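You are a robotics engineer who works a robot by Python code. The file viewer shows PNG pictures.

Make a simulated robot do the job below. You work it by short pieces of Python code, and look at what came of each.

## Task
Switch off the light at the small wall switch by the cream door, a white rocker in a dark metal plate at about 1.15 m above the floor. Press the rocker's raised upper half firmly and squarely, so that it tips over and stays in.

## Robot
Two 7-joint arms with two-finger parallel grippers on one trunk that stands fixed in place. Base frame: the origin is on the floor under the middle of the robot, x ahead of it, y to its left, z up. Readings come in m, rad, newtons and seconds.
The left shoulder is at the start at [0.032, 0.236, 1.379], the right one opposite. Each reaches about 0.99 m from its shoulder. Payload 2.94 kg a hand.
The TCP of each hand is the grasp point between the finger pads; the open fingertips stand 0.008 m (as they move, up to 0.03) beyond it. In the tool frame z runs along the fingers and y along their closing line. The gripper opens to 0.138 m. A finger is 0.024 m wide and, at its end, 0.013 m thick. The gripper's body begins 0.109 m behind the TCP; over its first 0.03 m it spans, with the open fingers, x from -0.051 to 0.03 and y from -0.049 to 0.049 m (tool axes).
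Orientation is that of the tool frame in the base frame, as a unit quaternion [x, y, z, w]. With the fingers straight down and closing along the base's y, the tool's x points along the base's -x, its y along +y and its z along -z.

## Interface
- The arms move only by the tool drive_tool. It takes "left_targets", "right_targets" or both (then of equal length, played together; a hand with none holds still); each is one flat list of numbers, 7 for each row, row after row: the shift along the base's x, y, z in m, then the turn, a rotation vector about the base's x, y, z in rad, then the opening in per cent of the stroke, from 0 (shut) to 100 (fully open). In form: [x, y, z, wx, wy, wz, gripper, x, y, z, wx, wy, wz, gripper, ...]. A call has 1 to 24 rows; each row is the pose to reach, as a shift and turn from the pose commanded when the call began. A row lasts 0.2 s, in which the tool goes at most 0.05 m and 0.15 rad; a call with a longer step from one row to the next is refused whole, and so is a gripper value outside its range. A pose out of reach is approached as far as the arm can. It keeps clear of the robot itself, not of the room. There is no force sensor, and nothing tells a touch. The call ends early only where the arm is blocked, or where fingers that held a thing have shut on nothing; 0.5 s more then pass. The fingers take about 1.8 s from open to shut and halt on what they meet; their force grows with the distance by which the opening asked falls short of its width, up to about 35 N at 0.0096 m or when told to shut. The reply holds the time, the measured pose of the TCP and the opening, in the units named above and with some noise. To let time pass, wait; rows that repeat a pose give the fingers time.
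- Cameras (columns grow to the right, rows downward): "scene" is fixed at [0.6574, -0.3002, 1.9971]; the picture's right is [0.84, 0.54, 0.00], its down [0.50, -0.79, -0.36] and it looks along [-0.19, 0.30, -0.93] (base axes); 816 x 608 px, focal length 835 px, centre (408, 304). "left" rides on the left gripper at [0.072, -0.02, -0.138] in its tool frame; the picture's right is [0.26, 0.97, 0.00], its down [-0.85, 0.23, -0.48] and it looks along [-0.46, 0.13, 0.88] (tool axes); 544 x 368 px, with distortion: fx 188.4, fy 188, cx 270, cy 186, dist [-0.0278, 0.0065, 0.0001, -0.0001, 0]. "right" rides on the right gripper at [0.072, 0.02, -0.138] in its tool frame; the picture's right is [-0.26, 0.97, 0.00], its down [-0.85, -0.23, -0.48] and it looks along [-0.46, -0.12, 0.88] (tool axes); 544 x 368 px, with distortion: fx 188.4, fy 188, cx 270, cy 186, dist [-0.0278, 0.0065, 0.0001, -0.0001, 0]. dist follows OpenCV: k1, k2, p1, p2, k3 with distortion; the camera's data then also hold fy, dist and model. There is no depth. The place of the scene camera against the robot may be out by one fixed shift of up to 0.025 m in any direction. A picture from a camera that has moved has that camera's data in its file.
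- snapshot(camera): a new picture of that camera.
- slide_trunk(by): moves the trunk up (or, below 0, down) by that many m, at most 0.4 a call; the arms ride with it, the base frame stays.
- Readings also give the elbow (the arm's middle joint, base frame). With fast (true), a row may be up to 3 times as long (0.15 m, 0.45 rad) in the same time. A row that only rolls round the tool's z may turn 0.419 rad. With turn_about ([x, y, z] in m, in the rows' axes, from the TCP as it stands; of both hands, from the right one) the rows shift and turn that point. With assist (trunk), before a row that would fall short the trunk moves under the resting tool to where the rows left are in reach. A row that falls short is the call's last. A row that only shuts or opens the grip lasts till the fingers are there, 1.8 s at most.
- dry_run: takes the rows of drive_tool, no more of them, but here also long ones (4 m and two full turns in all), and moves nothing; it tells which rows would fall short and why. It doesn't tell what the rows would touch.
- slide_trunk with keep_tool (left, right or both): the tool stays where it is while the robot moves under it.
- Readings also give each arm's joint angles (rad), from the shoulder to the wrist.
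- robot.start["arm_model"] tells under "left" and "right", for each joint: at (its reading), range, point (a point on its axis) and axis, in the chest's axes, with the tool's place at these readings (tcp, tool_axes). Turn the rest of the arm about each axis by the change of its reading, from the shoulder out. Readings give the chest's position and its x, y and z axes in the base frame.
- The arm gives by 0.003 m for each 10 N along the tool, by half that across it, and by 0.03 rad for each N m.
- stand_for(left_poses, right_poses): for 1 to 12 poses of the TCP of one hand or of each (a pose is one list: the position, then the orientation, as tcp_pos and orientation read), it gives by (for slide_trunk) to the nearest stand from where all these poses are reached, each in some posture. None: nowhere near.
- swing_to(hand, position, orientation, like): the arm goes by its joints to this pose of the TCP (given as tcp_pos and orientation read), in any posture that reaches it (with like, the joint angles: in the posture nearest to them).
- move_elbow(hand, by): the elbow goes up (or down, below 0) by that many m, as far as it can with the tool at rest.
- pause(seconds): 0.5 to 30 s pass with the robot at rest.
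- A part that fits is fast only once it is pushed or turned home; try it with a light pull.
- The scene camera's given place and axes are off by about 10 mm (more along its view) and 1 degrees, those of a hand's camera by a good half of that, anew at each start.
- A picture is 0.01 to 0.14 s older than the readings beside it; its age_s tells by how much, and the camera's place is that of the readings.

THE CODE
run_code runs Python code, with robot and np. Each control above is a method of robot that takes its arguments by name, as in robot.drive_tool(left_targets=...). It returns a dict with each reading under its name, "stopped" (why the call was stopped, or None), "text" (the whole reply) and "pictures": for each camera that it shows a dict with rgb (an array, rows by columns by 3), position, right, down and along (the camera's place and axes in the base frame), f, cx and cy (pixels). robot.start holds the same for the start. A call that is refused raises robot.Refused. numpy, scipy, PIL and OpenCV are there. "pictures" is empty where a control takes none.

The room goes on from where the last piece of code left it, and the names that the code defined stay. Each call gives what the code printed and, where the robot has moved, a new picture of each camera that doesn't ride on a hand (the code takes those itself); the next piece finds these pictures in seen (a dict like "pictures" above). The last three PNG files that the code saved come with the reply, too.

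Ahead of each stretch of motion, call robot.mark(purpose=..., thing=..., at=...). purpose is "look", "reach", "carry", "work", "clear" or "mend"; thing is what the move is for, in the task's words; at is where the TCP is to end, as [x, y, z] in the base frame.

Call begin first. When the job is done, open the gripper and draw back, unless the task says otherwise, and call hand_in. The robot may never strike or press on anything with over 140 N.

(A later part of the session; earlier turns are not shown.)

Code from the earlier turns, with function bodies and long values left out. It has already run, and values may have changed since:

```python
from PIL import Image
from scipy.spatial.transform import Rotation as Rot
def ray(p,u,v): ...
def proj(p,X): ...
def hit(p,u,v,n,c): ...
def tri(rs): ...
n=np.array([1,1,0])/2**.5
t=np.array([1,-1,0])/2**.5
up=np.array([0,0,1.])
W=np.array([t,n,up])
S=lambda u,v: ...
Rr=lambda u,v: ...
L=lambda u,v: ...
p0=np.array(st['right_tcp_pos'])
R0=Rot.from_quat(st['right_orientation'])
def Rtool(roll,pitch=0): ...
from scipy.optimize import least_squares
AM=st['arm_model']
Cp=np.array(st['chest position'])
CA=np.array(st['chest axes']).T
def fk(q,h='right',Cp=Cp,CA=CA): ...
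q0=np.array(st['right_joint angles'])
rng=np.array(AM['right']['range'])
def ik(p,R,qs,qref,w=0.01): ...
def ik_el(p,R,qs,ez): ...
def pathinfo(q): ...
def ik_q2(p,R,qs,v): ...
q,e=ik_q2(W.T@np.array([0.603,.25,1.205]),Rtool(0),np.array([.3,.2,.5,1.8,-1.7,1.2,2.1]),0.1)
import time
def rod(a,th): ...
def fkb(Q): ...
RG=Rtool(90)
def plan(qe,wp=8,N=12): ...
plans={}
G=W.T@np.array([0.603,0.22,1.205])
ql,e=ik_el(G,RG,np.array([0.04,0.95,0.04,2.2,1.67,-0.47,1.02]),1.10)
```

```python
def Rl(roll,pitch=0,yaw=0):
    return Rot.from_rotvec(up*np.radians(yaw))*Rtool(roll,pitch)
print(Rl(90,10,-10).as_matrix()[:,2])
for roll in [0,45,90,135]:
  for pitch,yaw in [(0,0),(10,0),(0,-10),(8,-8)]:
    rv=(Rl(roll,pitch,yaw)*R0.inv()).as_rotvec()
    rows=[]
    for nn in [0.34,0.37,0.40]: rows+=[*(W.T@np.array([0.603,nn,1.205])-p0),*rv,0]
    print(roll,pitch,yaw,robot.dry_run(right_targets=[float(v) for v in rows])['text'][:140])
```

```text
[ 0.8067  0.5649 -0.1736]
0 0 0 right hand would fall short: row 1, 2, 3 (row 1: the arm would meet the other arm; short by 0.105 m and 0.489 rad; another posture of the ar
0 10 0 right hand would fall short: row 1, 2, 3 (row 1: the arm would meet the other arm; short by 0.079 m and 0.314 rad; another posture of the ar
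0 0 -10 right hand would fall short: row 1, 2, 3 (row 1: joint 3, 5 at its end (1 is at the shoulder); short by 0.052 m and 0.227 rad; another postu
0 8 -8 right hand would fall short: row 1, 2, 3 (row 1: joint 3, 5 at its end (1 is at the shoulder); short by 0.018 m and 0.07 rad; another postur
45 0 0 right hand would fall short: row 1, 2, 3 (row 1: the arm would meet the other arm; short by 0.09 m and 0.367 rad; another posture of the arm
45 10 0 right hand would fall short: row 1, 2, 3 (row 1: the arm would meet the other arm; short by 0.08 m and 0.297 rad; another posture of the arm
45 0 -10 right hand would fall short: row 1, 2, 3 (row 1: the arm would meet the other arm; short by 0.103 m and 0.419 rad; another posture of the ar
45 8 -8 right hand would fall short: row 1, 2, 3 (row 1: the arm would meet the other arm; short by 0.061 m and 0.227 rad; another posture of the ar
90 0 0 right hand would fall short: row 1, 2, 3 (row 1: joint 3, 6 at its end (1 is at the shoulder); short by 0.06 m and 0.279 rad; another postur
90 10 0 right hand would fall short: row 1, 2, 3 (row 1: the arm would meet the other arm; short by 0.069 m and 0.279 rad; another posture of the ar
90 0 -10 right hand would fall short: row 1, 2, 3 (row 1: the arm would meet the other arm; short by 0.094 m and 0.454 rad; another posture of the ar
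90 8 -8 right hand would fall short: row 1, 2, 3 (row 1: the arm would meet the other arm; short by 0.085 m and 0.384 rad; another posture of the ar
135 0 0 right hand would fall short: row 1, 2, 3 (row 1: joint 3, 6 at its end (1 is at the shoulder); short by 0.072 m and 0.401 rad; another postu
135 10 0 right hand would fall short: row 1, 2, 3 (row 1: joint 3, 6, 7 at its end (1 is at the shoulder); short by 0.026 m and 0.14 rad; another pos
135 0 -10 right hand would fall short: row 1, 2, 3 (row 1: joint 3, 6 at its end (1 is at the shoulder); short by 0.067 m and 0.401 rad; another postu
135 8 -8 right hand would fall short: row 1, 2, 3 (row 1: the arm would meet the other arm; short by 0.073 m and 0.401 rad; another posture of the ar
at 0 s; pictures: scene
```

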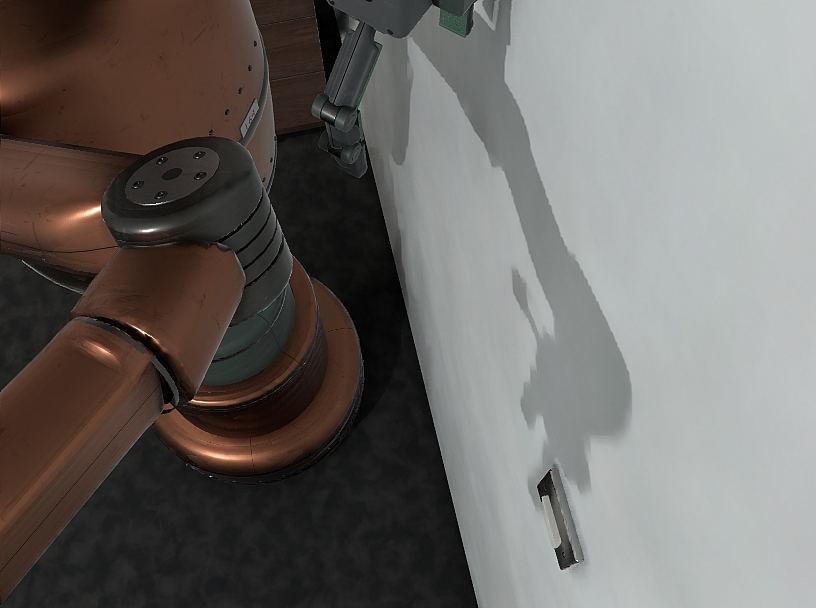

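```python
G=W.T@np.array([0.603,0.25,1.205])
ss=np.linspace(0,1,13)[:,None]
def seginfo(qa,qb):
    P,R,pts=fkb(qa+ss*(qb-qa));d=P[-1]-P[0];a=np.clip((P-P[0])@d/(d@d),0,1)
    dev=np.linalg.norm(P-P[0]-a[:,None]*d,axis=1).max()
    sink=min(P[0,2],P[-1,2])-P[:,2].min()
    return dev,sink,P,R,pts
def f(x,wp):
    qm,qe=x[:7],x[7:]
    d1,s1,P1,R1,t1=seginfo(q0,qm);d2,s2,P2,R2,t2=seginfo(qm,qe)
    return np.r_[qm-q0,qe-qm,wp*12**.5*np.diff(P1,axis=0).ravel(),wp*12**.5*np.diff(P2,axis=0).ravel(),2*np.diff(R1,axis=0).ravel(),2*np.diff(R2,axis=0).ravel(),
      100*max(0,d1-.15),100*max(0,d2-.15),100*max(0,s1-.025),100*max(0,s2-.025),50*max(0,qe[5]+.45),50*max(0,-0.1-qm[1]),500*(P2[-1]-G),100*(R2[-1]-RG.as_matrix()).ravel()]
two={}
for wp in [1.5,2.5,4]:
    s=least_squares(f,np.r_[plans[3][6],plans[3][-1]],args=(wp,),bounds=(np.tile(rng[:,0]+.15,2),np.tile(rng[:,1]-.15,2)),max_nfev=80)
    qm,qe=s.x[:7],s.x[7:];two[wp]=(qm,qe)
    print(wp,qm,qe)
    for a,b in [(q0,qm),(qm,qe)]:
        d,sk,P,R,pts=seginfo(a,b);print('  dev',round(d,3),'sink',round(sk,3),'len',np.linalg.norm(np.diff(P,axis=0),axis=1).sum().round(3),'nmax',(P@n).max().round(3),(pts@n).max().round(3))
        for i in [4,8,12]: print('     ',P[i].round(2),R[i][:,2].round(2),pts[i,3].round(2))
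```

```text
1.5 [0.9198 0.0551 0.7158 1.7696 1.3527 0.6102 1.3433] [ 0.1279  0.6894  0.0948  2.1728  1.4583 -0.6986  1.0864]
  dev 0.15 sink 0.018 len 0.414 nmax 0.015 0.16
      [ 0.47 -0.65  1.36] [-0.22 -0.63 -0.75] [ 0.42 -0.2   1.38]
      [ 0.49 -0.71  1.43] [-0.25 -0.96 -0.11] [ 0.41 -0.22  1.25]
      [ 0.6  -0.64  1.46] [ 0.1  -0.87  0.48] [ 0.35 -0.24  1.12]
  dev 0.14 sink 0.0 len 0.6 nmax 0.251 0.115
      [ 0.62 -0.55  1.53] [ 0.38 -0.37  0.84] [ 0.29 -0.33  1.07]
      [ 0.66 -0.38  1.44] [0.71 0.26 0.66] [ 0.2  -0.42  1.05]
      [ 0.6  -0.25  1.21] [0.71 0.71 0.  ] [ 0.1  -0.49  1.06]
2.5 [ 0.8942 -0.1002  0.73    1.781   1.3055  0.5845  1.3261] [ 0.1647  0.4859  0.2171  2.1733  1.3903 -0.9228  1.0463]
  dev 0.15 sink 0.022 len 0.379 nmax 0.033 0.169
      [ 0.49 -0.63  1.35] [-0.23 -0.64 -0.73] [ 0.42 -0.18  1.37]
      [ 0.53 -0.67  1.4 ] [-0.2  -0.97 -0.11] [ 0.4  -0.19  1.23]
      [ 0.64 -0.59  1.4 ] [ 0.2  -0.89  0.41] [ 0.33 -0.19  1.11]
  dev 0.126 sink 0.0 len 0.524 nmax 0.252 0.157
      [ 0.65 -0.52  1.47] [ 0.47 -0.41  0.78] [ 0.28 -0.27  1.05]
      [ 0.66 -0.37  1.4 ] [0.74 0.24 0.63] [ 0.21 -0.35  1.02]
      [ 0.6  -0.25  1.21] [0.71 0.71 0.  ] [ 0.12 -0.43  1.02]
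4 [ 0.7648 -0.1008  0.4154  1.7595  1.2397  0.9182  1.3427] [ 0.1422  0.5923  0.1527  2.173   1.426  -0.805   1.0685]
  dev 0.15 sink 0.014 len 0.382 nmax 0.092 0.226
      [ 0.48 -0.62  1.36] [-0.28 -0.63 -0.73] [ 0.42 -0.18  1.36]
      [ 0.52 -0.62  1.41] [-0.27 -0.96 -0.09] [ 0.39 -0.19  1.2 ]
      [ 0.64 -0.51  1.37] [ 0.16 -0.9   0.41] [ 0.3  -0.19  1.08]
  dev 0.111 sink 0.0 len 0.446 nmax 0.257 0.226
      [ 0.66 -0.47  1.44] [ 0.47 -0.43  0.77] [ 0.25 -0.29  1.04]
      [ 0.67 -0.35  1.38] [0.74 0.23 0.63] [ 0.19 -0.38  1.02]
      [ 0.6  -0.25  1.21] [0.71 0.71 0.  ] [ 0.11 -0.46  1.04]
at 0 s; pictures: none, as the robot has not moved
```

```python
robot.mark(purpose='reach',thing='wall switch rocker',at=G.tolist())
ok=False
for wp in [4,2.5,1.5]:
    qm,qe=two[wp];Pm,Rm,_=fk(qm)
    try:
        r=robot.swing_to(hand='right',position=Pm.tolist(),orientation=Rot.from_matrix(Rm).as_quat().tolist(),like=qm.tolist());ok=True
        print(wp,r['text']);break
    except robot.Refused as ex: print(wp,'refused',ex)
if ok:
    qn=np.array(r['right_joint angles']);d,sk,P,R,pts=seginfo(qn,qe);print(d,sk,(P@n).max(),(pts@n).max())
    if d<0.19 and (P@n).max()<0.29 and (pts@n).max()<0.29:
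        r=robot.swing_to(hand='right',position=G.tolist(),orientation=RG.as_quat().tolist(),like=qe.tolist())
        print(r['text'])
        pA=robot.snapshot(camera='right')['pictures']['right']
        Image.fromarray(pA['rgb']).resize((1088,736),Image.BICUBIC).save('right.png')
```

```text
4 refused it found no way there; nothing moved
2.5 refused it found no way there; nothing moved
1.5 refused it found no way there; nothing moved
at 0 s; pictures: scene
```

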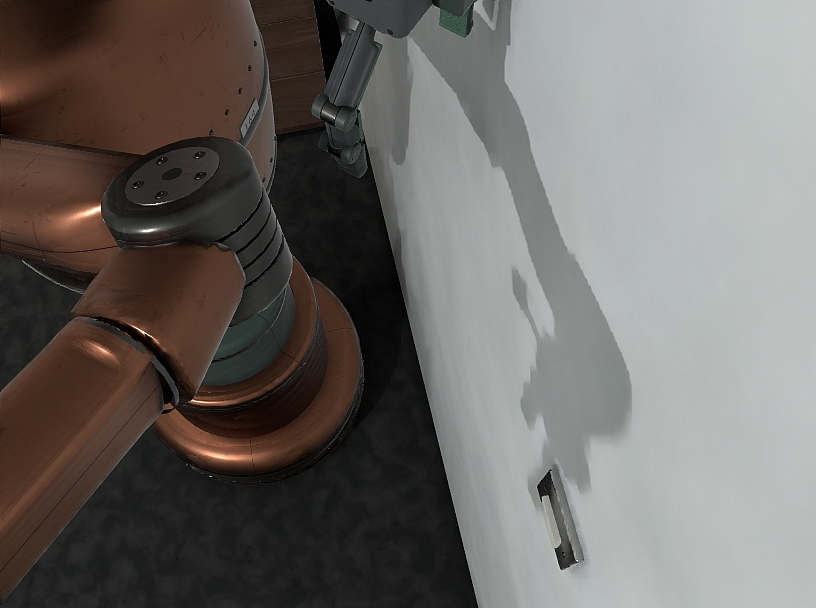

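```python
def jac(q):
    Q=np.vstack([q,q+1e-5*np.eye(7)]);P,R,_=fkb(Q)
    J=np.vstack([((P[1:]-P[0])/1e-5).T,(Rot.from_matrix(R[1:]@R[0].T).as_rotvec()/1e-5).T])
    return P[0],R[0],J
def follow(q,poses,sub=10):
    out=[]
    for p,R in poses:
        for k in range(sub+3):
            P,RR,J=jac(q);e=np.r_[p-P,Rot.from_matrix(R@RR.T).as_rotvec()]/max(1,sub-k)
            q=np.clip(q+J.T@np.linalg.solve(J@J.T+1e-5*np.eye(6),e),rng[:,0],rng[:,1])
        out.append(q)
    return np.array(out)
P,R,_=fkb(plans[3]);print(follow(q0,list(zip(P[1:],R[1:]))).round(2))
def f2(x,wp,q2min,dm):
    qm,qe=x[:7],x[7:]
    d1,s1,P1,R1,t1=seginfo(q0,qm);d2,s2,P2,R2,t2=seginfo(qm,qe)
    return np.r_[qm-q0,qe-qm,wp*12**.5*np.diff(P1,axis=0).ravel(),wp*12**.5*np.diff(P2,axis=0).ravel(),2*np.diff(R1,axis=0).ravel(),2*np.diff(R2,axis=0).ravel(),
      100*max(0,d1-dm),100*max(0,d2-.16),100*max(0,s1-.01),100*max(0,s2-.01),50*max(0,qe[5]+.45),50*max(0,q2min-qm[1]),500*(P2[-1]-G),100*(R2[-1]-RG.as_matrix()).ravel()]
var=[]
for q2min,dm in [(0.15,.15),(0.3,.15),(0.45,.15),(0.2,.1)]:
    s=least_squares(f2,np.r_[two[2.5]],args=(3,q2min,dm),bounds=(np.tile(rng[:,0]+.15,2),np.tile(rng[:,1]-.15,2)),max_nfev=80)
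    qm,qe=s.x[:7],s.x[7:];var.append((qm,qe))
    print(q2min,qm,qe)
    for a,b in [(q0,qm),(qm,qe)]:
        d,sk,P,R,pts=seginfo(a,b);print('  dev',round(d,3),'sink',round(sk,3),'len',np.linalg.norm(np.diff(P,axis=0),axis=1).sum().round(3),'nmax',(P@n).max().round(3),(pts@n).max().round(3),P[-1].round(2),R[-1][:,2].round(2),pts[-1,3].round(2))
```

```text
[[ 1.92  0.02  1.5   1.62  1.14  1.67  1.62]
 [ 1.8  -0.11  1.41  1.61  1.1   1.44  1.6 ]
 [ 1.66 -0.23  1.32  1.62  1.05  1.21  1.6 ]
 [ 1.5  -0.32  1.22  1.63  0.96  0.96  1.61]
 [ 1.31 -0.37  1.09  1.66  0.85  0.72  1.66]
 [ 1.08 -0.38  0.91  1.68  0.69  0.51  1.75]
 [ 0.81 -0.3   0.65  1.72  0.56  0.35  1.88]
 [ 0.55 -0.12  0.37  1.76  0.48  0.23  1.98]
 [ 0.36  0.15  0.12  1.82  0.45  0.15  2.07]
 [ 0.26  0.47 -0.09  1.89  0.45  0.1   2.13]
 [ 0.24  0.82 -0.31  1.96  0.46  0.07  2.19]
 [ 0.34  1.17 -0.58  2.03  0.47  0.06  2.23]]
0.15 [0.8492 0.1494 0.5042 1.6553 1.3817 0.9503 1.3619] [ 0.1229  0.7381  0.0657  2.1728  1.4749 -0.6455  1.0942]
  dev 0.15 sink 0.01 len 0.397 nmax 0.015 0.158 [ 0.62 -0.62  1.42] [ 0.04 -0.91  0.4 ] [ 0.34 -0.27  1.11]
  dev 0.138 sink 0.0 len 0.571 nmax 0.253 0.158 [ 0.6  -0.25  1.21] [0.71 0.71 0.  ] [ 0.1  -0.5   1.07]
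0.3 [0.7509 0.2992 0.3875 1.6698 1.4345 1.092  1.3795] [ 0.1187  0.9171 -0.0457  2.1733  1.5406 -0.4511  1.1152]
  dev 0.15 sink 0.01 len 0.423 nmax 0.015 0.153 [ 0.59 -0.64  1.42] [-0.04 -0.89  0.46] [ 0.31 -0.33  1.1 ]
  dev 0.152 sink 0.0 len 0.598 nmax 0.253 0.128 [ 0.6  -0.25  1.21] [0.71 0.71 0.  ] [ 0.09 -0.54  1.11]
0.45 [0.7338 0.4488 0.3344 1.6112 1.5051 1.1524 1.3877] [ 0.1188  0.9183 -0.0464  2.1733  1.5412 -0.4499  1.1153]
  dev 0.15 sink 0.007 len 0.457 nmax 0.015 0.153 [ 0.58 -0.68  1.44] [-0.08 -0.86  0.5 ] [ 0.31 -0.38  1.11]
  dev 0.15 sink 0.0 len 0.62 nmax 0.252 0.098 [ 0.6  -0.25  1.21] [0.71 0.71 0.  ] [ 0.09 -0.54  1.11]
0.2 [0.9855 0.1993 0.6694 1.5201 1.3492 1.0299 1.3578] [ 0.1467  0.568   0.1673  2.173   1.418  -0.8318  1.0636]
  dev 0.102 sink 0.011 len 0.344 nmax 0.015 0.155 [ 0.6  -0.69  1.41] [-0.11 -0.96  0.24] [ 0.37 -0.28  1.16]
  dev 0.16 sink 0.0 len 0.654 nmax 0.25 0.13 [ 0.6  -0.25  1.2 ] [0.71 0.71 0.  ] [ 0.11 -0.45  1.03]
at 0 s; pictures: none, as the robot has not moved
```

```python
robot.mark(purpose='reach',thing='wall switch rocker',at=G.tolist())
ok=False
for k,(qm,qe) in enumerate(var):
    Pm,Rm,_=fk(qm)
    try:
        r=robot.swing_to(hand='right',position=Pm.tolist(),orientation=Rot.from_matrix(Rm).as_quat().tolist(),like=qm.tolist());ok=True
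        print(k,r['text']);break
    except robot.Refused as ex: print(k,'refused',ex)
if ok:
    qn=np.array(r['right_joint angles']);d,sk,P,R,pts=seginfo(qn,qe);print(d,sk,(P@n).max(),(pts@n).max())
    if d<0.19 and (P@n).max()<0.29 and (pts@n).max()<0.29:
        r=robot.swing_to(hand='right',position=G.tolist(),orientation=RG.as_quat().tolist(),like=qe.tolist())
        print(r['text'])
        pA=robot.snapshot(camera='right')['pictures']['right']
        Image.fromarray(pA['rgb']).resize((1088,736),Image.BICUBIC).save('right.png')
```

```text
0 refused it found no way there; nothing moved
1 refused it found no way there; nothing moved
2 refused it found no way there; nothing moved
3 refused it found no way there; nothing moved
at 0 s; pictures: scene
```

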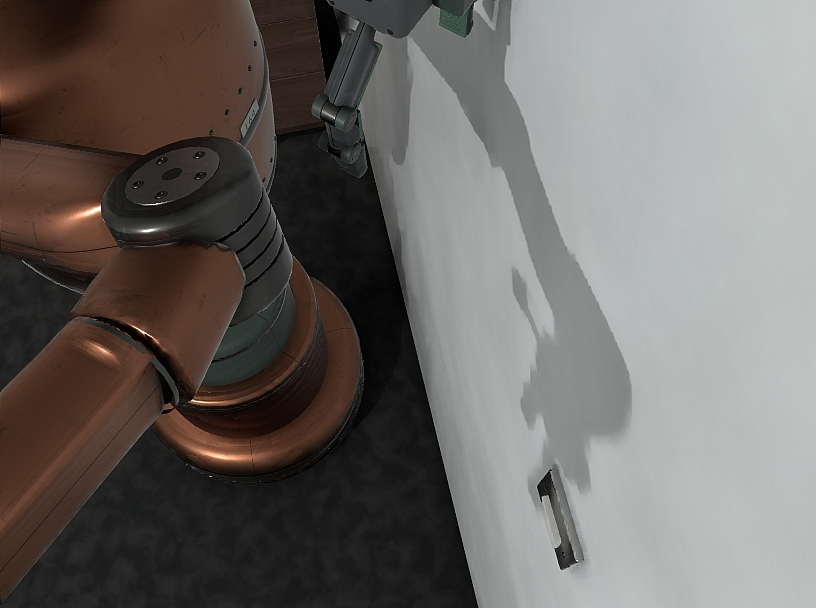

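```python
G=W.T@np.array([0.603,0.20,1.205])
robot.mark(purpose='reach',thing='wall switch rocker',at=G.tolist())
for roll in [90,0,180,-90]:
    t0=time.time()
    try:
        r=robot.swing_to(hand='right',position=G.tolist(),orientation=Rtool(roll).as_quat().tolist())
        print(roll,r['text'])
        pA=robot.snapshot(camera='right')['pictures']['right']
        Image.fromarray(pA['rgb']).resize((1088,736),Image.BICUBIC).save('right.png');break
    except robot.Refused as ex: print(roll,'refused',ex,time.time()-t0)
```

```text
90 time_s: 6.2
left_tcp_pos: [0.4318, 0.0142, 1.4863]
left_orientation: [0.0, 1.0, 0.001, 0.0]
left_grip_width: 0.138
left_joint angles: [2.925, -0.412, 2.346, 1.621, 0.948, 1.995, 2.601]
left_elbow: [0.1218, -0.0661, 1.5837]
right_tcp_pos: [0.5679, -0.2854, 1.205]
right_orientation: [0.271, 0.654, 0.653, 0.269]
right_grip_width: 0.138
right_joint angles: [0.075, 1.428, -0.445, 2.176, 0.871, 0.243, 1.915]
right_elbow: [0.0672, -0.6149, 1.2745]
trunk travel left (down, up): [-0.508, 0.226]
chest position: [0.0068, -0.0006, 1.3382]
chest axes: [[0.9998, 0.0, -0.0174], [0.0, 1.0, 0.0005], [0.0174, -0.0005, 0.9998]]
at 6 s; pictures: scene, right.png
```

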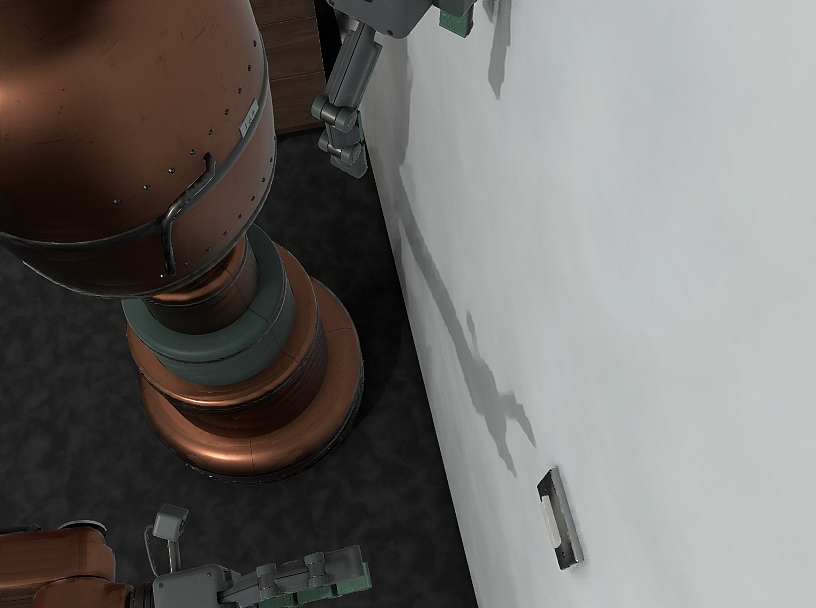

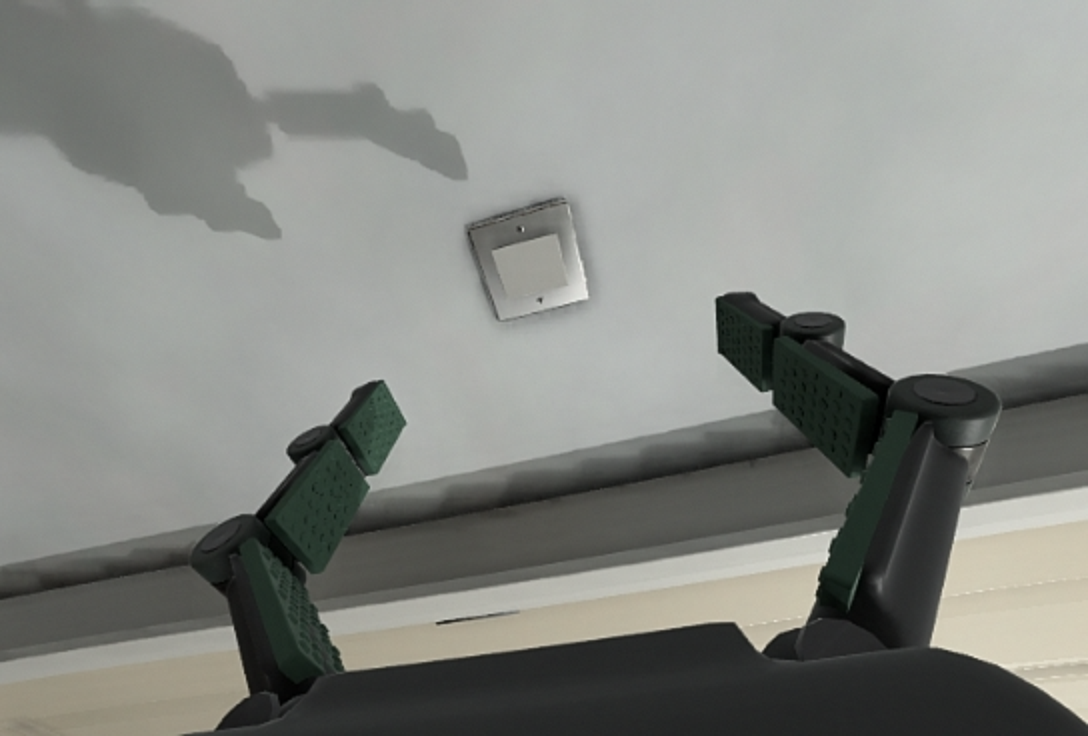

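```python
def avg(cam,k=6):
    ps=[robot.snapshot(camera=cam)['pictures'][cam] for _ in range(k)]
    p=dict(ps[-1]);p['rgb']=np.mean([x['rgb'] for x in ps],0).round().astype(np.uint8)
    for key in ['position','right','down','along']: p[key]=np.mean([x[key] for x in ps],0)
    return p
def crop(p,box,s,name):
    im=Image.fromarray(p['rgb']).crop(box); im.resize((im.width*s,im.height*s),Image.BICUBIC).save(name)
rA=r
pA=avg('right');sA=avg('scene')
print({k:v for k,v in pA.items() if k!='rgb'})
crop(pA,(220,85,310,175),12,'A.png')
crop(sA,(488,440,628,600),7,'sA.png')
```

```text
{'position': array([ 0.4186, -0.3328,  1.2234]), 'right': array([ 0.1865, -0.1837,  0.9652]), 'down': array([ 0.2664, -0.9361, -0.2297]), 'along': array([ 0.9457,  0.2999, -0.1257]), 'f': 188.4, 'cx': 270.0, 'cy': 186.0, 'fy': 188.0, 'dist': array([-0.0278,  0.0065,  0.0001, -0.0001,  0.    ]), 'model': 'radial', 'age_s': 0.119}
at 6 s; pictures: A.png, sA.png
```

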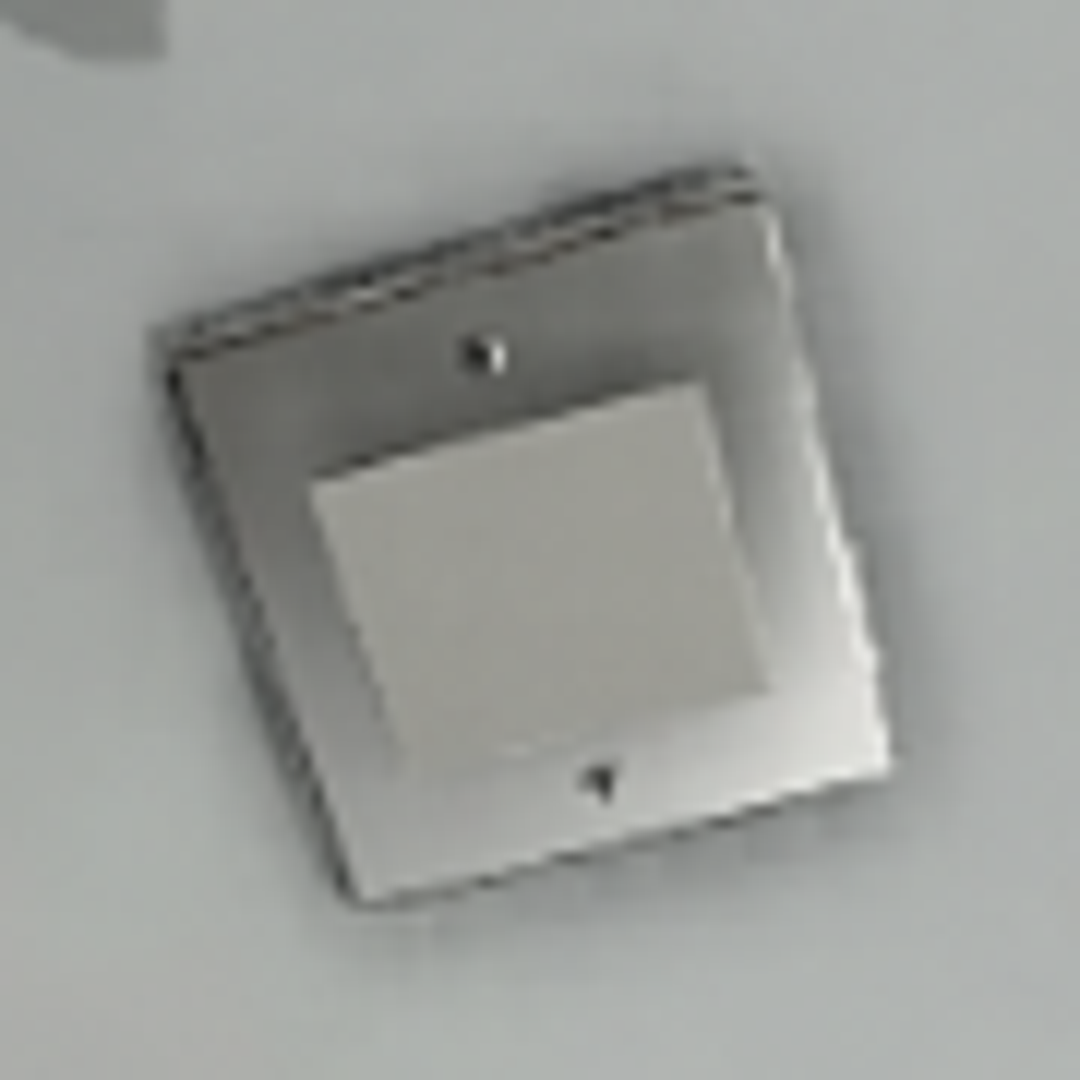

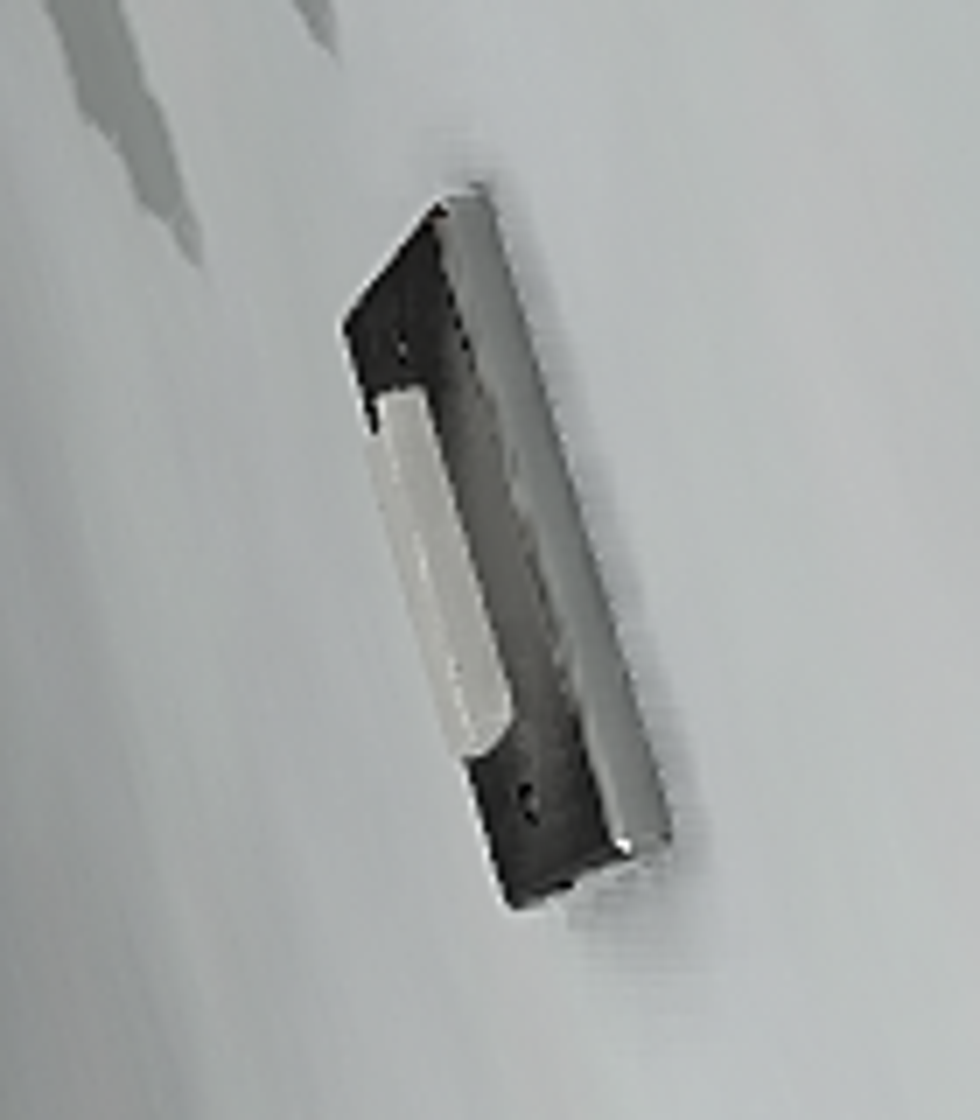

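```python
A=lambda u,v:ray(pA,220+u/12-.5,85+v/12-.5)
def onn(r,nn): o,d=r;return W@(o+d*(nn-o@n)/(d@n))
for nm,rs in {'BL':[A(170,368),Rr(435,122)],'TL':[A(772,200),Rr(925,303)],'screwL':[A(485,355),Rr(592,246)],'rockBL':[A(310,485),Rr(390,218)],'rockTL':[A(703,383),Rr(688,350)]}.items():
    X,e=tri(rs);print(nm,W@X,np.round(e,4))
for nm,uv in {'BL':(170,368),'TL':(772,200),'TR':(892,772),'BR':(350,908),'sL':(485,355),'sR':(603,780),'rBL':(310,485),'rTL':(703,383),'rTR':(772,690),'rBR':(405,778)}.items():
    print(nm,onn(A(*uv),0.40))
print(proj(sA,rA['right_tcp_pos']), proj(sA,np.array(rA['right_tcp_pos'])+.008*n+.069*up),proj(sA,np.array(rA['right_tcp_pos'])+.008*n-.069*up))
```

```text
BL [0.5564 0.3971 1.1525] [0.0017 0.0017]
TL [0.5569 0.3915 1.2392] [0.0018 0.0018]
screwL [0.5666 0.3938 1.1959] [0.0011 0.0011]
rockBL [0.5765 0.391  1.1673] [0.0012 0.0012]
rockTL [0.5772 0.3888 1.2244] [0.0015 0.0015]
BL [0.5582 0.4    1.1511]
TL [0.5592 0.4    1.2388]
TR [0.6432 0.4    1.238 ]
BR [0.6426 0.4    1.1504]
sL [0.5684 0.4    1.1949]
sR [0.6328 0.4    1.1947]
rBL [0.5789 0.4    1.1652]
rTL [0.5801 0.4    1.2238]
rTR [0.6259 0.4    1.2231]
rBR [0.6245 0.4    1.1652]
[333.8519 555.4065] [336.4297 546.6617] [347.5877 559.1385]
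at 6 s; pictures: none, as the robot has not moved
```

```python
cur=G.copy()
def go(tnz,N,grip=0,ease=True,dry=False):
    global cur
    tgt=W.T@np.array(tnz);rows=[]
    for i in range(1,N+1):
        s=i/N
        if ease: s=s*s*(3-2*s)
        rows+=[*((tgt-cur)*s),0,0,0,grip]
    rows=[float(v) for v in rows]
    if dry: return robot.dry_run(right_targets=rows)
    r=robot.drive_tool(right_targets=rows);cur=tgt
    print(r['stopped'],'tnz',W@np.array(r['right_tcp_pos']),r['right_orientation'],r['right_grip_width'],r['right_joint angles'],r['right_elbow'],r['left_tcp_pos'])
    return r
d=go([0.6,0.39,1.213],10,dry=True);print(d['text'])
if 'row ' not in str(d.get('right hand would fall short','')):
    robot.mark(purpose='reach',thing="rocker's raised upper half",at=(W.T@np.array([0.6,0.33,1.213])).tolist())
    rB=go([0.6,0.33,1.213],10)
    pB=avg('right');sB=avg('scene')
    Image.fromarray(pB['rgb']).resize((1088,736),Image.BICUBIC).save('right.png')
    crop(pB,(205,95,335,225),8,'B.png')
    crop(sB,(440,450,600,608),7,'sB.png')
```

```text
every row is in reach
None tnz [0.6013 0.3297 1.2146] [0.271, 0.652, 0.655, 0.269] 0.0 [0.428, 1.077, -0.565, 2.047, 0.845, -0.084, 1.857] [0.1717, -0.558, 1.1813] [0.432, 0.0143, 1.4863]
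at 9 s; pictures: scene, right.png, B.png, sB.png
```

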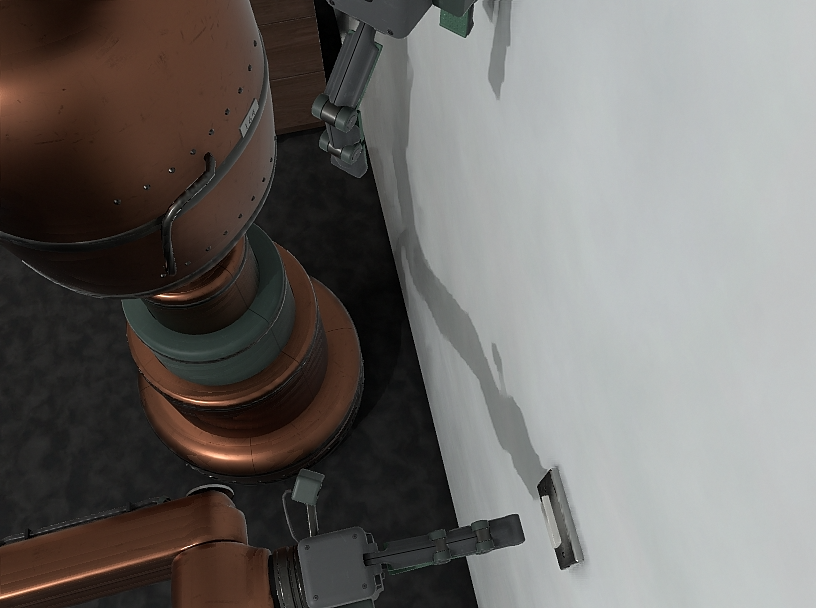

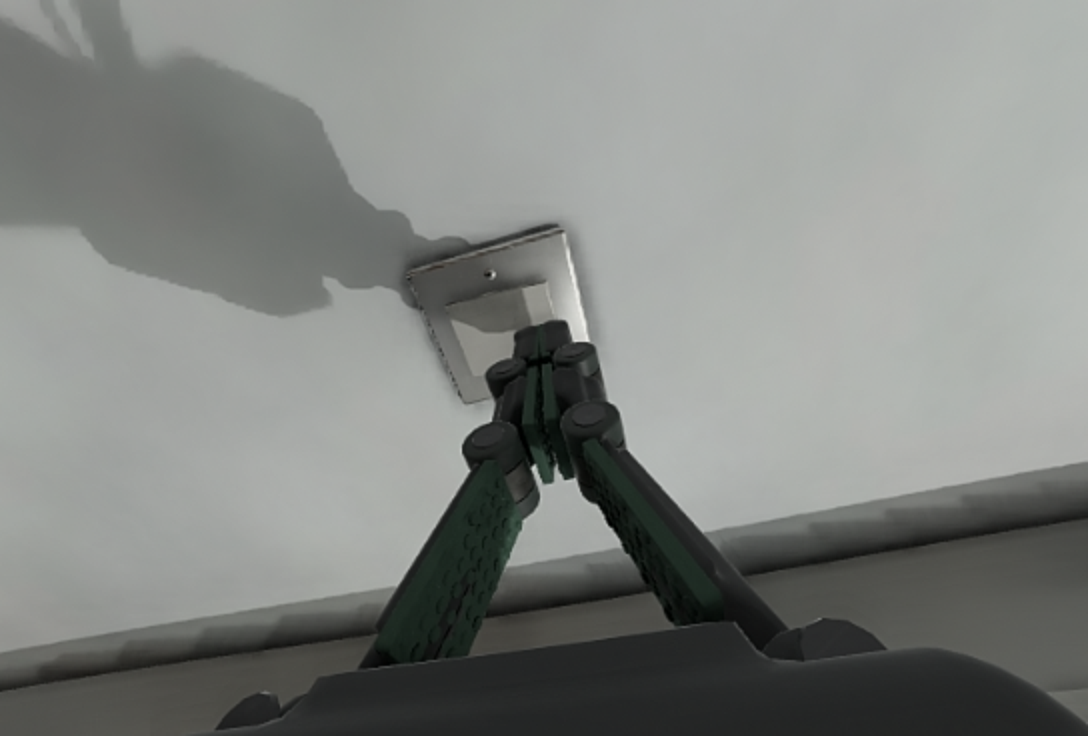

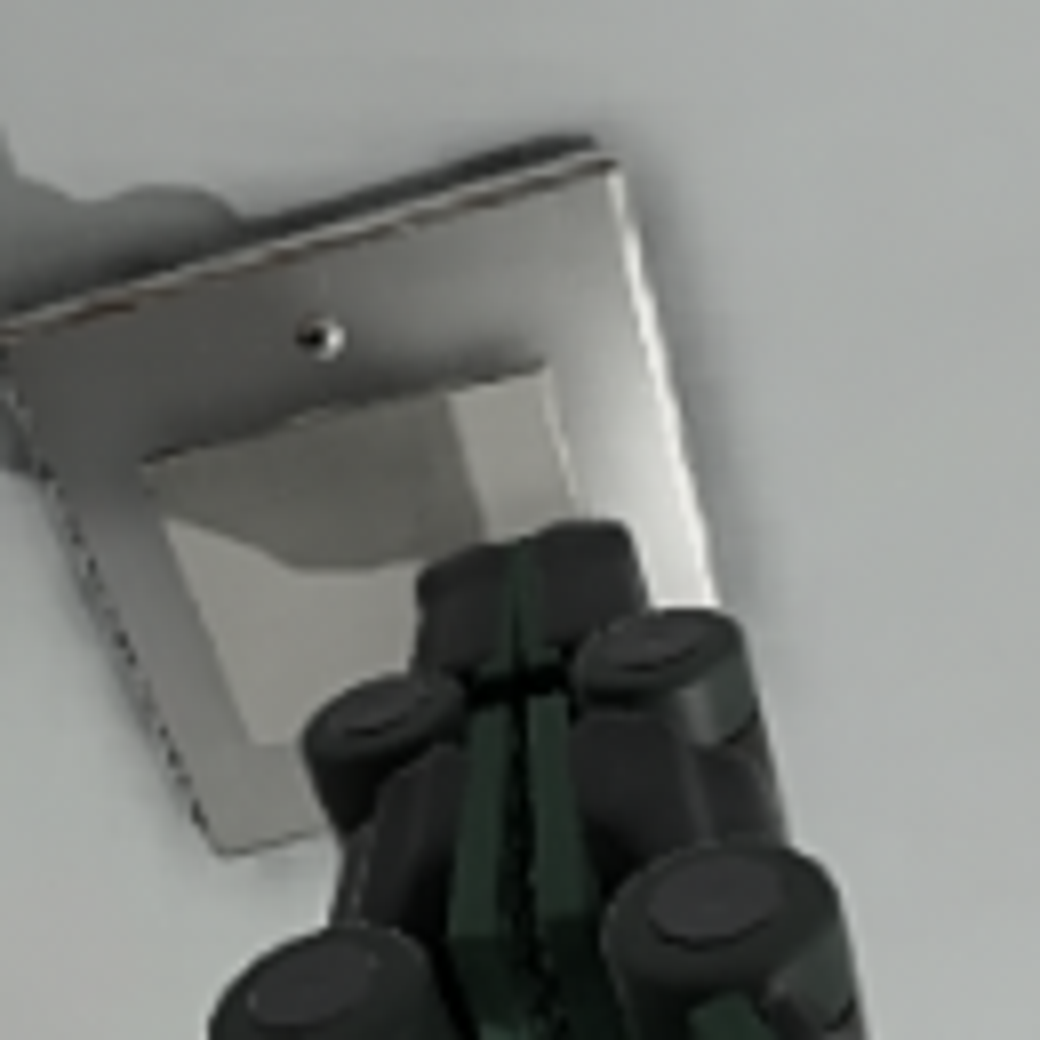

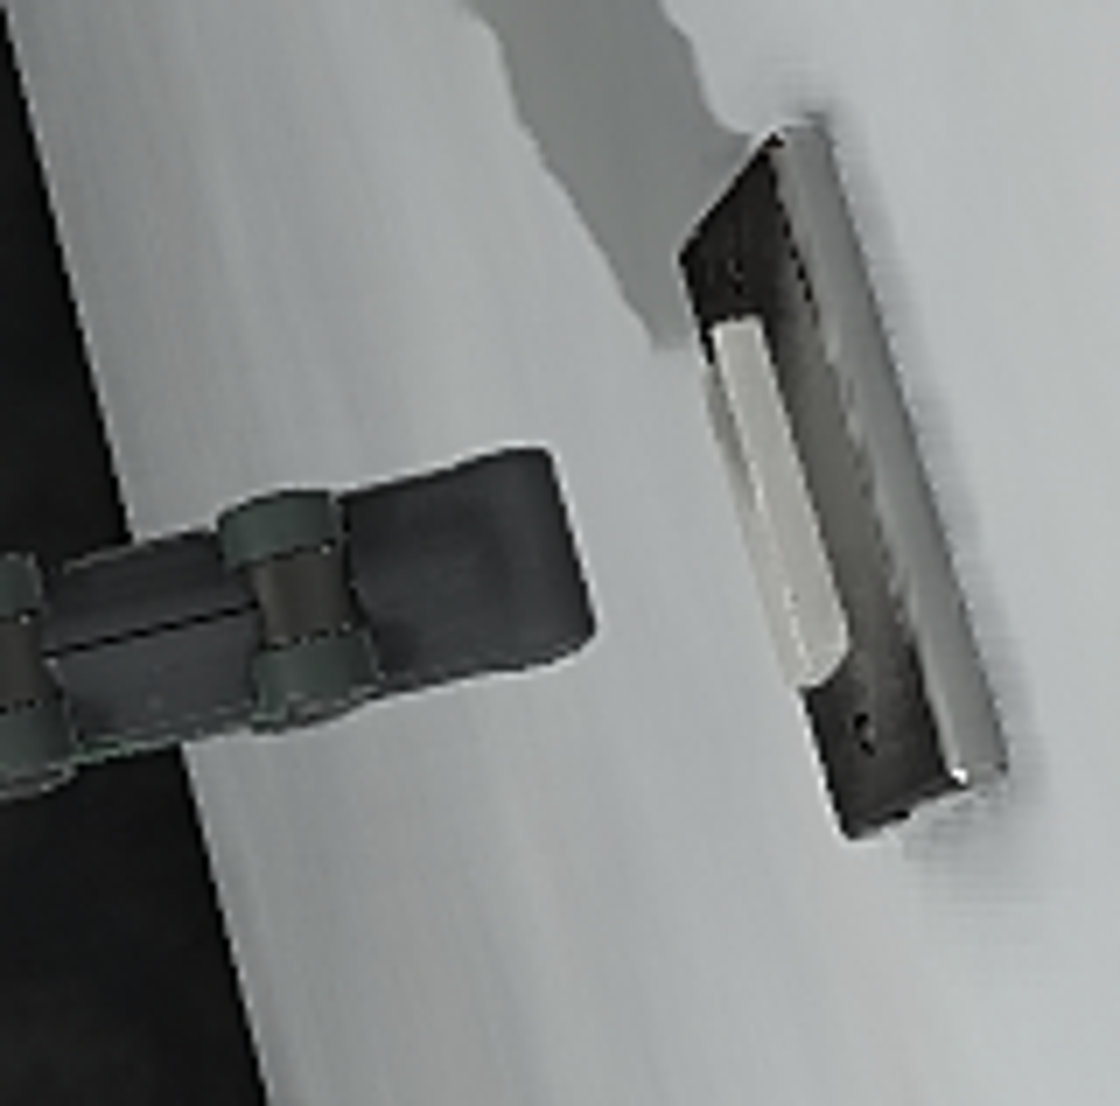

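```python
B=lambda u,v:ray(pB,205+u/8-.5,95+v/8-.5)
for nm,rs in {'TL':[A(772,200),Rr(925,303),B(618,162)],'screwL':[A(485,355),Rr(592,246),B(322,338)],'rockBL':[A(310,485),Rr(390,218),B(140,466)],'rockTL':[A(703,383),Rr(688,350),B(548,368)],'BR':[A(350,908),B(218,856)]}.items():
    X,e=tri(rs);print(nm,W@X,np.round(e,4),onn(rs[-1],0.394))
print('rBR',onn(B(252,745),0.39))
def ont(r,tt): o,d=r;return W@(o+d*(tt-o@t)/(d@t))
for uv in [(425,568),(520,540),(622,520)]: print('tip',ont(B(*uv),0.6013-0.012),onn(B(*uv),0.3597))
SB=lambda u,v:ray(sB,440+u/7-.5,450+v/7-.5)
def onz(r,z): o,d=r;return W@(o+d*(z-o[2])/d[2])
for nm,uv,z in [('tipL',(548,452),1.224),('tipR',(598,632),1.224),('rTLf',(715,328),1.223),('rTRf',(808,685),1.223),('rTLb',(760,318),1.223),('rTRb',(850,650),1.223),('pTL',(776,140),1.238),('pTR',(962,785),1.238),('wTR',(1008,768),1.238),('pBL',(678,258),1.152),('pBR',(845,840),1.152),('rBL',(698,375),1.167)]:
    print(nm,onz(SB(*uv),z))
```

```text
TL [0.5574 0.3921 1.2383] [0.0012 0.0025 0.0017] [0.5587 0.394  1.2371]
screwL [0.5676 0.3928 1.1954] [0.0001 0.0024 0.0025] [0.5699 0.394  1.1935]
rockBL [0.5772 0.3897 1.1667] [0.0003 0.0024 0.0025] [0.58   0.394  1.1632]
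rockTL [0.5782 0.388  1.2236] [0.0003 0.0028 0.0027] [0.582  0.394  1.2216]
BR [0.6374 0.3831 1.1544] [0.0005 0.0005] [0.6438 0.394  1.1504]
rBR [0.6243 0.39   1.1641]
tip [0.5893 0.3509 1.2045] [0.5926 0.3597 1.203 ]
tip [0.5893 0.352  1.2157] [0.5922 0.3597 1.2149]
tip [0.5893 0.35   1.2274] [0.5929 0.3597 1.2272]
tipL [0.6059 0.37   1.224 ]
tipR [0.629  0.3704 1.224 ]
rTLf [0.5953 0.3956 1.223 ]
rTRf [0.6411 0.3949 1.223 ]
rTLb [0.5953 0.4017 1.223 ]
rTRb [0.6381 0.4014 1.223 ]
pTL [0.5755 0.4071 1.238 ]
pTR [0.6574 0.4075 1.238 ]
wTR [0.6567 0.4137 1.238 ]
pBL [0.5771 0.4062 1.152 ]
pBR [0.6587 0.4073 1.152 ]
rBL [0.5951 0.4019 1.167 ]
at 9 s; pictures: none, as the robot has not moved
```

```python
robot.mark(purpose='work',thing="rocker's raised upper half",at=(W.T@np.array([0.6,0.365,1.211])).tolist())
rC=go([0.6,0.365,1.211],7)
pC=avg('right');sC=avg('scene')
Image.fromarray(pC['rgb']).resize((1088,736),Image.BICUBIC).save('right.png')
crop(pC,(180,105,310,235),8,'C.png')
crop(sC,(440,450,600,608),7,'sC.png')
print(sB['rgb'].mean(),sC['rgb'].mean())
```

```text
None tnz [0.6005 0.3584 1.2116] [0.271, 0.652, 0.655, 0.27] 0.0 [0.49, 0.995, -0.59, 1.991, 0.831, -0.131, 1.838] [0.1932, -0.5384, 1.1645] [0.4317, 0.0116, 1.4868]
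107.30886518532851 0.18367773370313037
at 10 s; pictures: scene, right.png, C.png, sC.png
```

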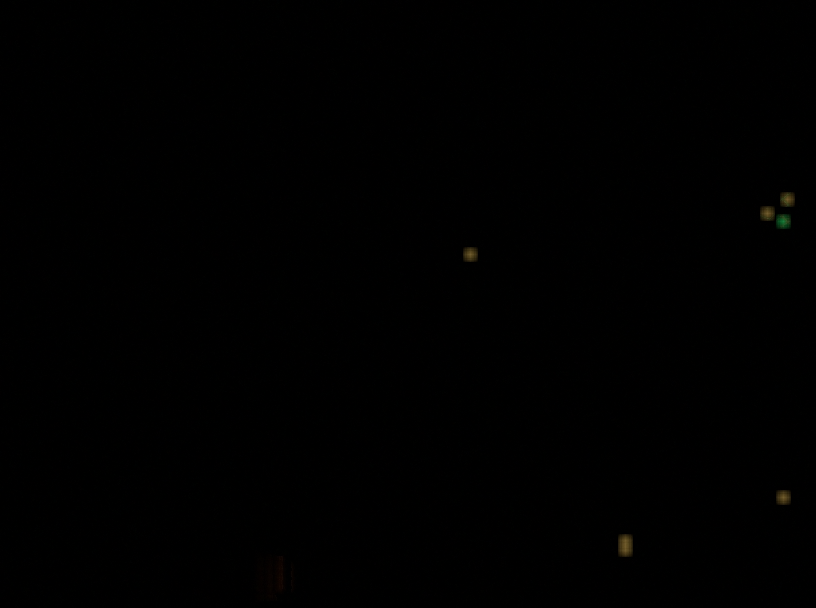

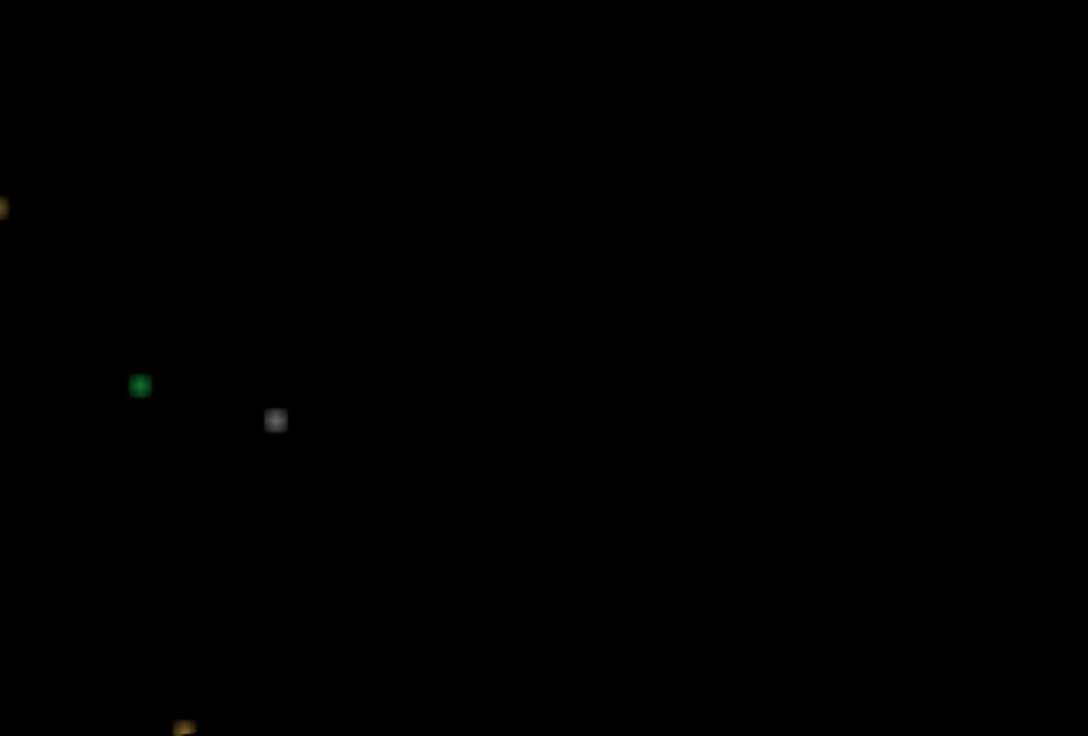

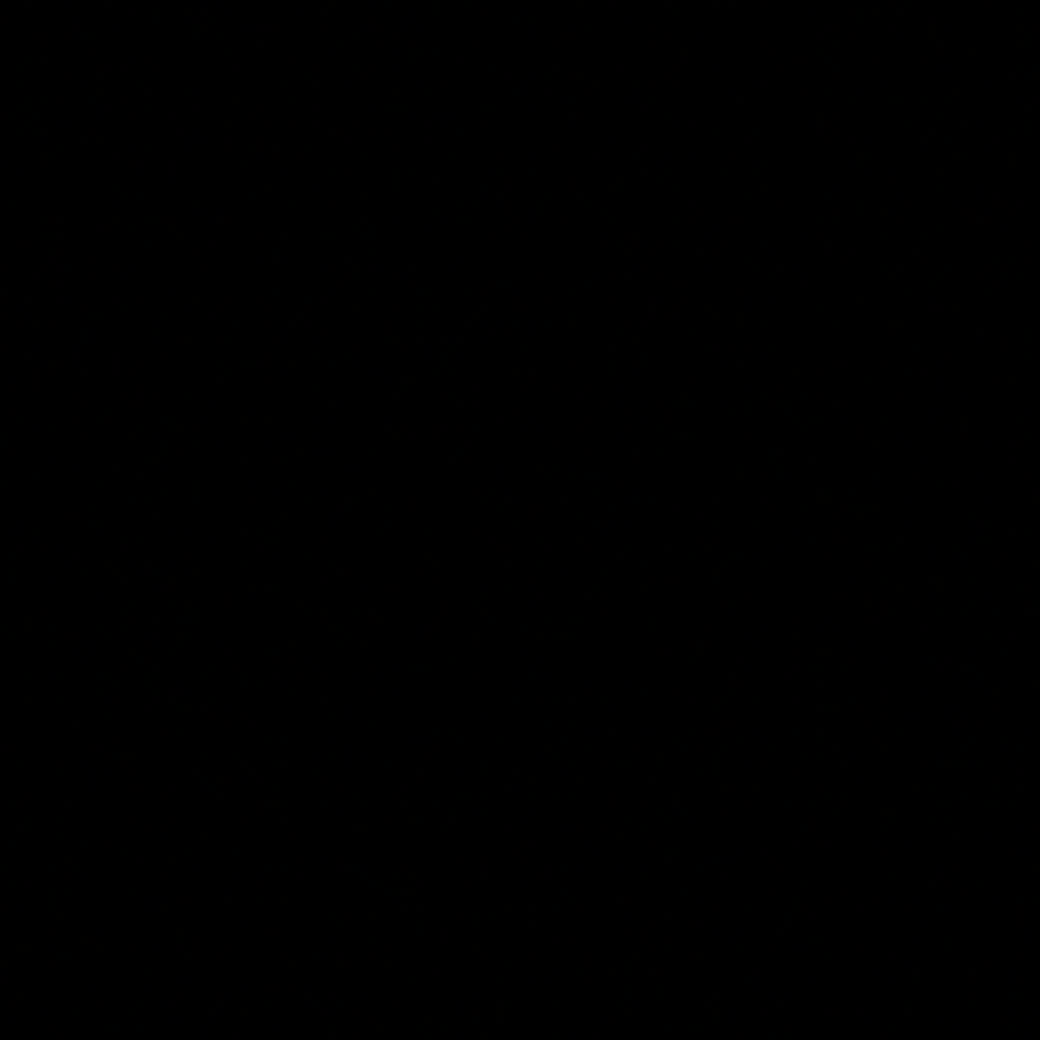

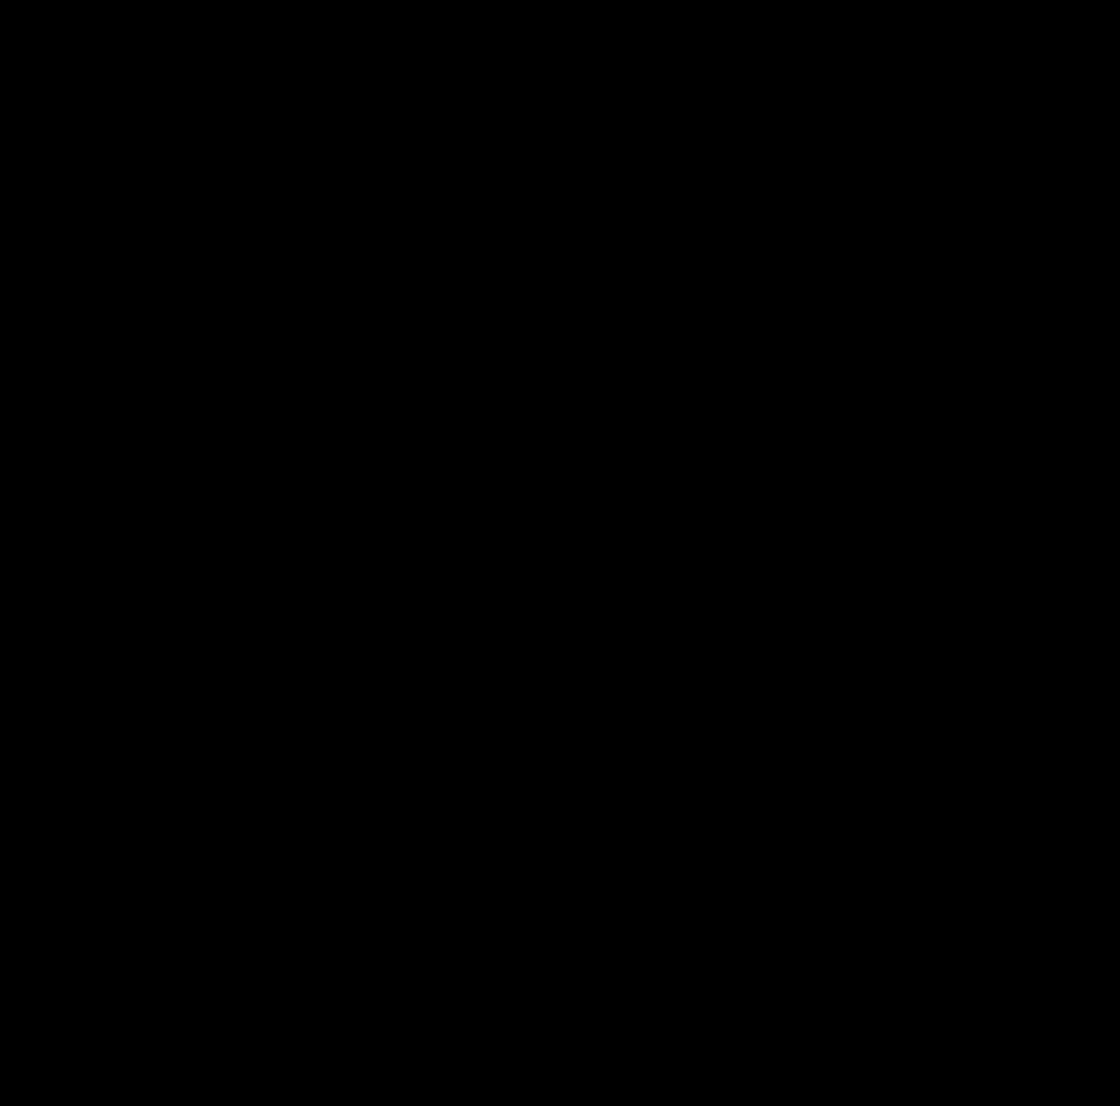

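```python
tgt=W.T@np.array([0.6,0.23,1.211]);N=12;rows=[]
for i in range(1,N+1):
    s=i/N;s=s*s*(3-2*s)
    rows+=[*((tgt-cur)*s),0,0,0,0 if i<=4 else 100]
robot.mark(purpose='clear',thing='wall switch rocker',at=tgt.tolist())
r=robot.drive_tool(right_targets=[float(v) for v in rows]);cur=tgt
print(r['text'])
for c in ['scene','right','left']:
    p=avg(c,8);print(c,p['rgb'].mean())
    Image.fromarray(np.clip(p['rgb'].astype(float)*20,0,255).astype(np.uint8)).save('end_'+c+'.png')
```

```text
time_s: 13.0
left_tcp_pos: [0.4322, 0.0141, 1.4852]
left_orientation: [0.0, 1.0, 0.0, 0.0]
left_grip_width: 0.138
left_joint angles: [2.923, -0.412, 2.344, 1.621, 0.948, 1.997, 2.601]
left_elbow: [0.1218, -0.0661, 1.5837]
right_tcp_pos: [0.5868, -0.2616, 1.2114]
right_orientation: [0.271, 0.654, 0.653, 0.27]
right_grip_width: 0.1379
right_joint angles: [0.166, 1.346, -0.463, 2.175, 0.897, 0.133, 1.878]
right_elbow: [0.0902, -0.6069, 1.2476]
right joints allow a turn about the tool's z of: [1.571, -6.283]
trunk travel left (down, up): [-0.508, 0.226]
chest position: [0.006, -0.0004, 1.3377]
chest axes: [[0.9999, 0.0, -0.0173], [0.0, 1.0, 0.0005], [0.0173, -0.0005, 0.9999]]
scene 0.19121611089611282
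right 0.20497156063512362
left 0.19074521792412616
at 13 s; pictures: scene, end_scene.png, end_right.png, end_left.png
```

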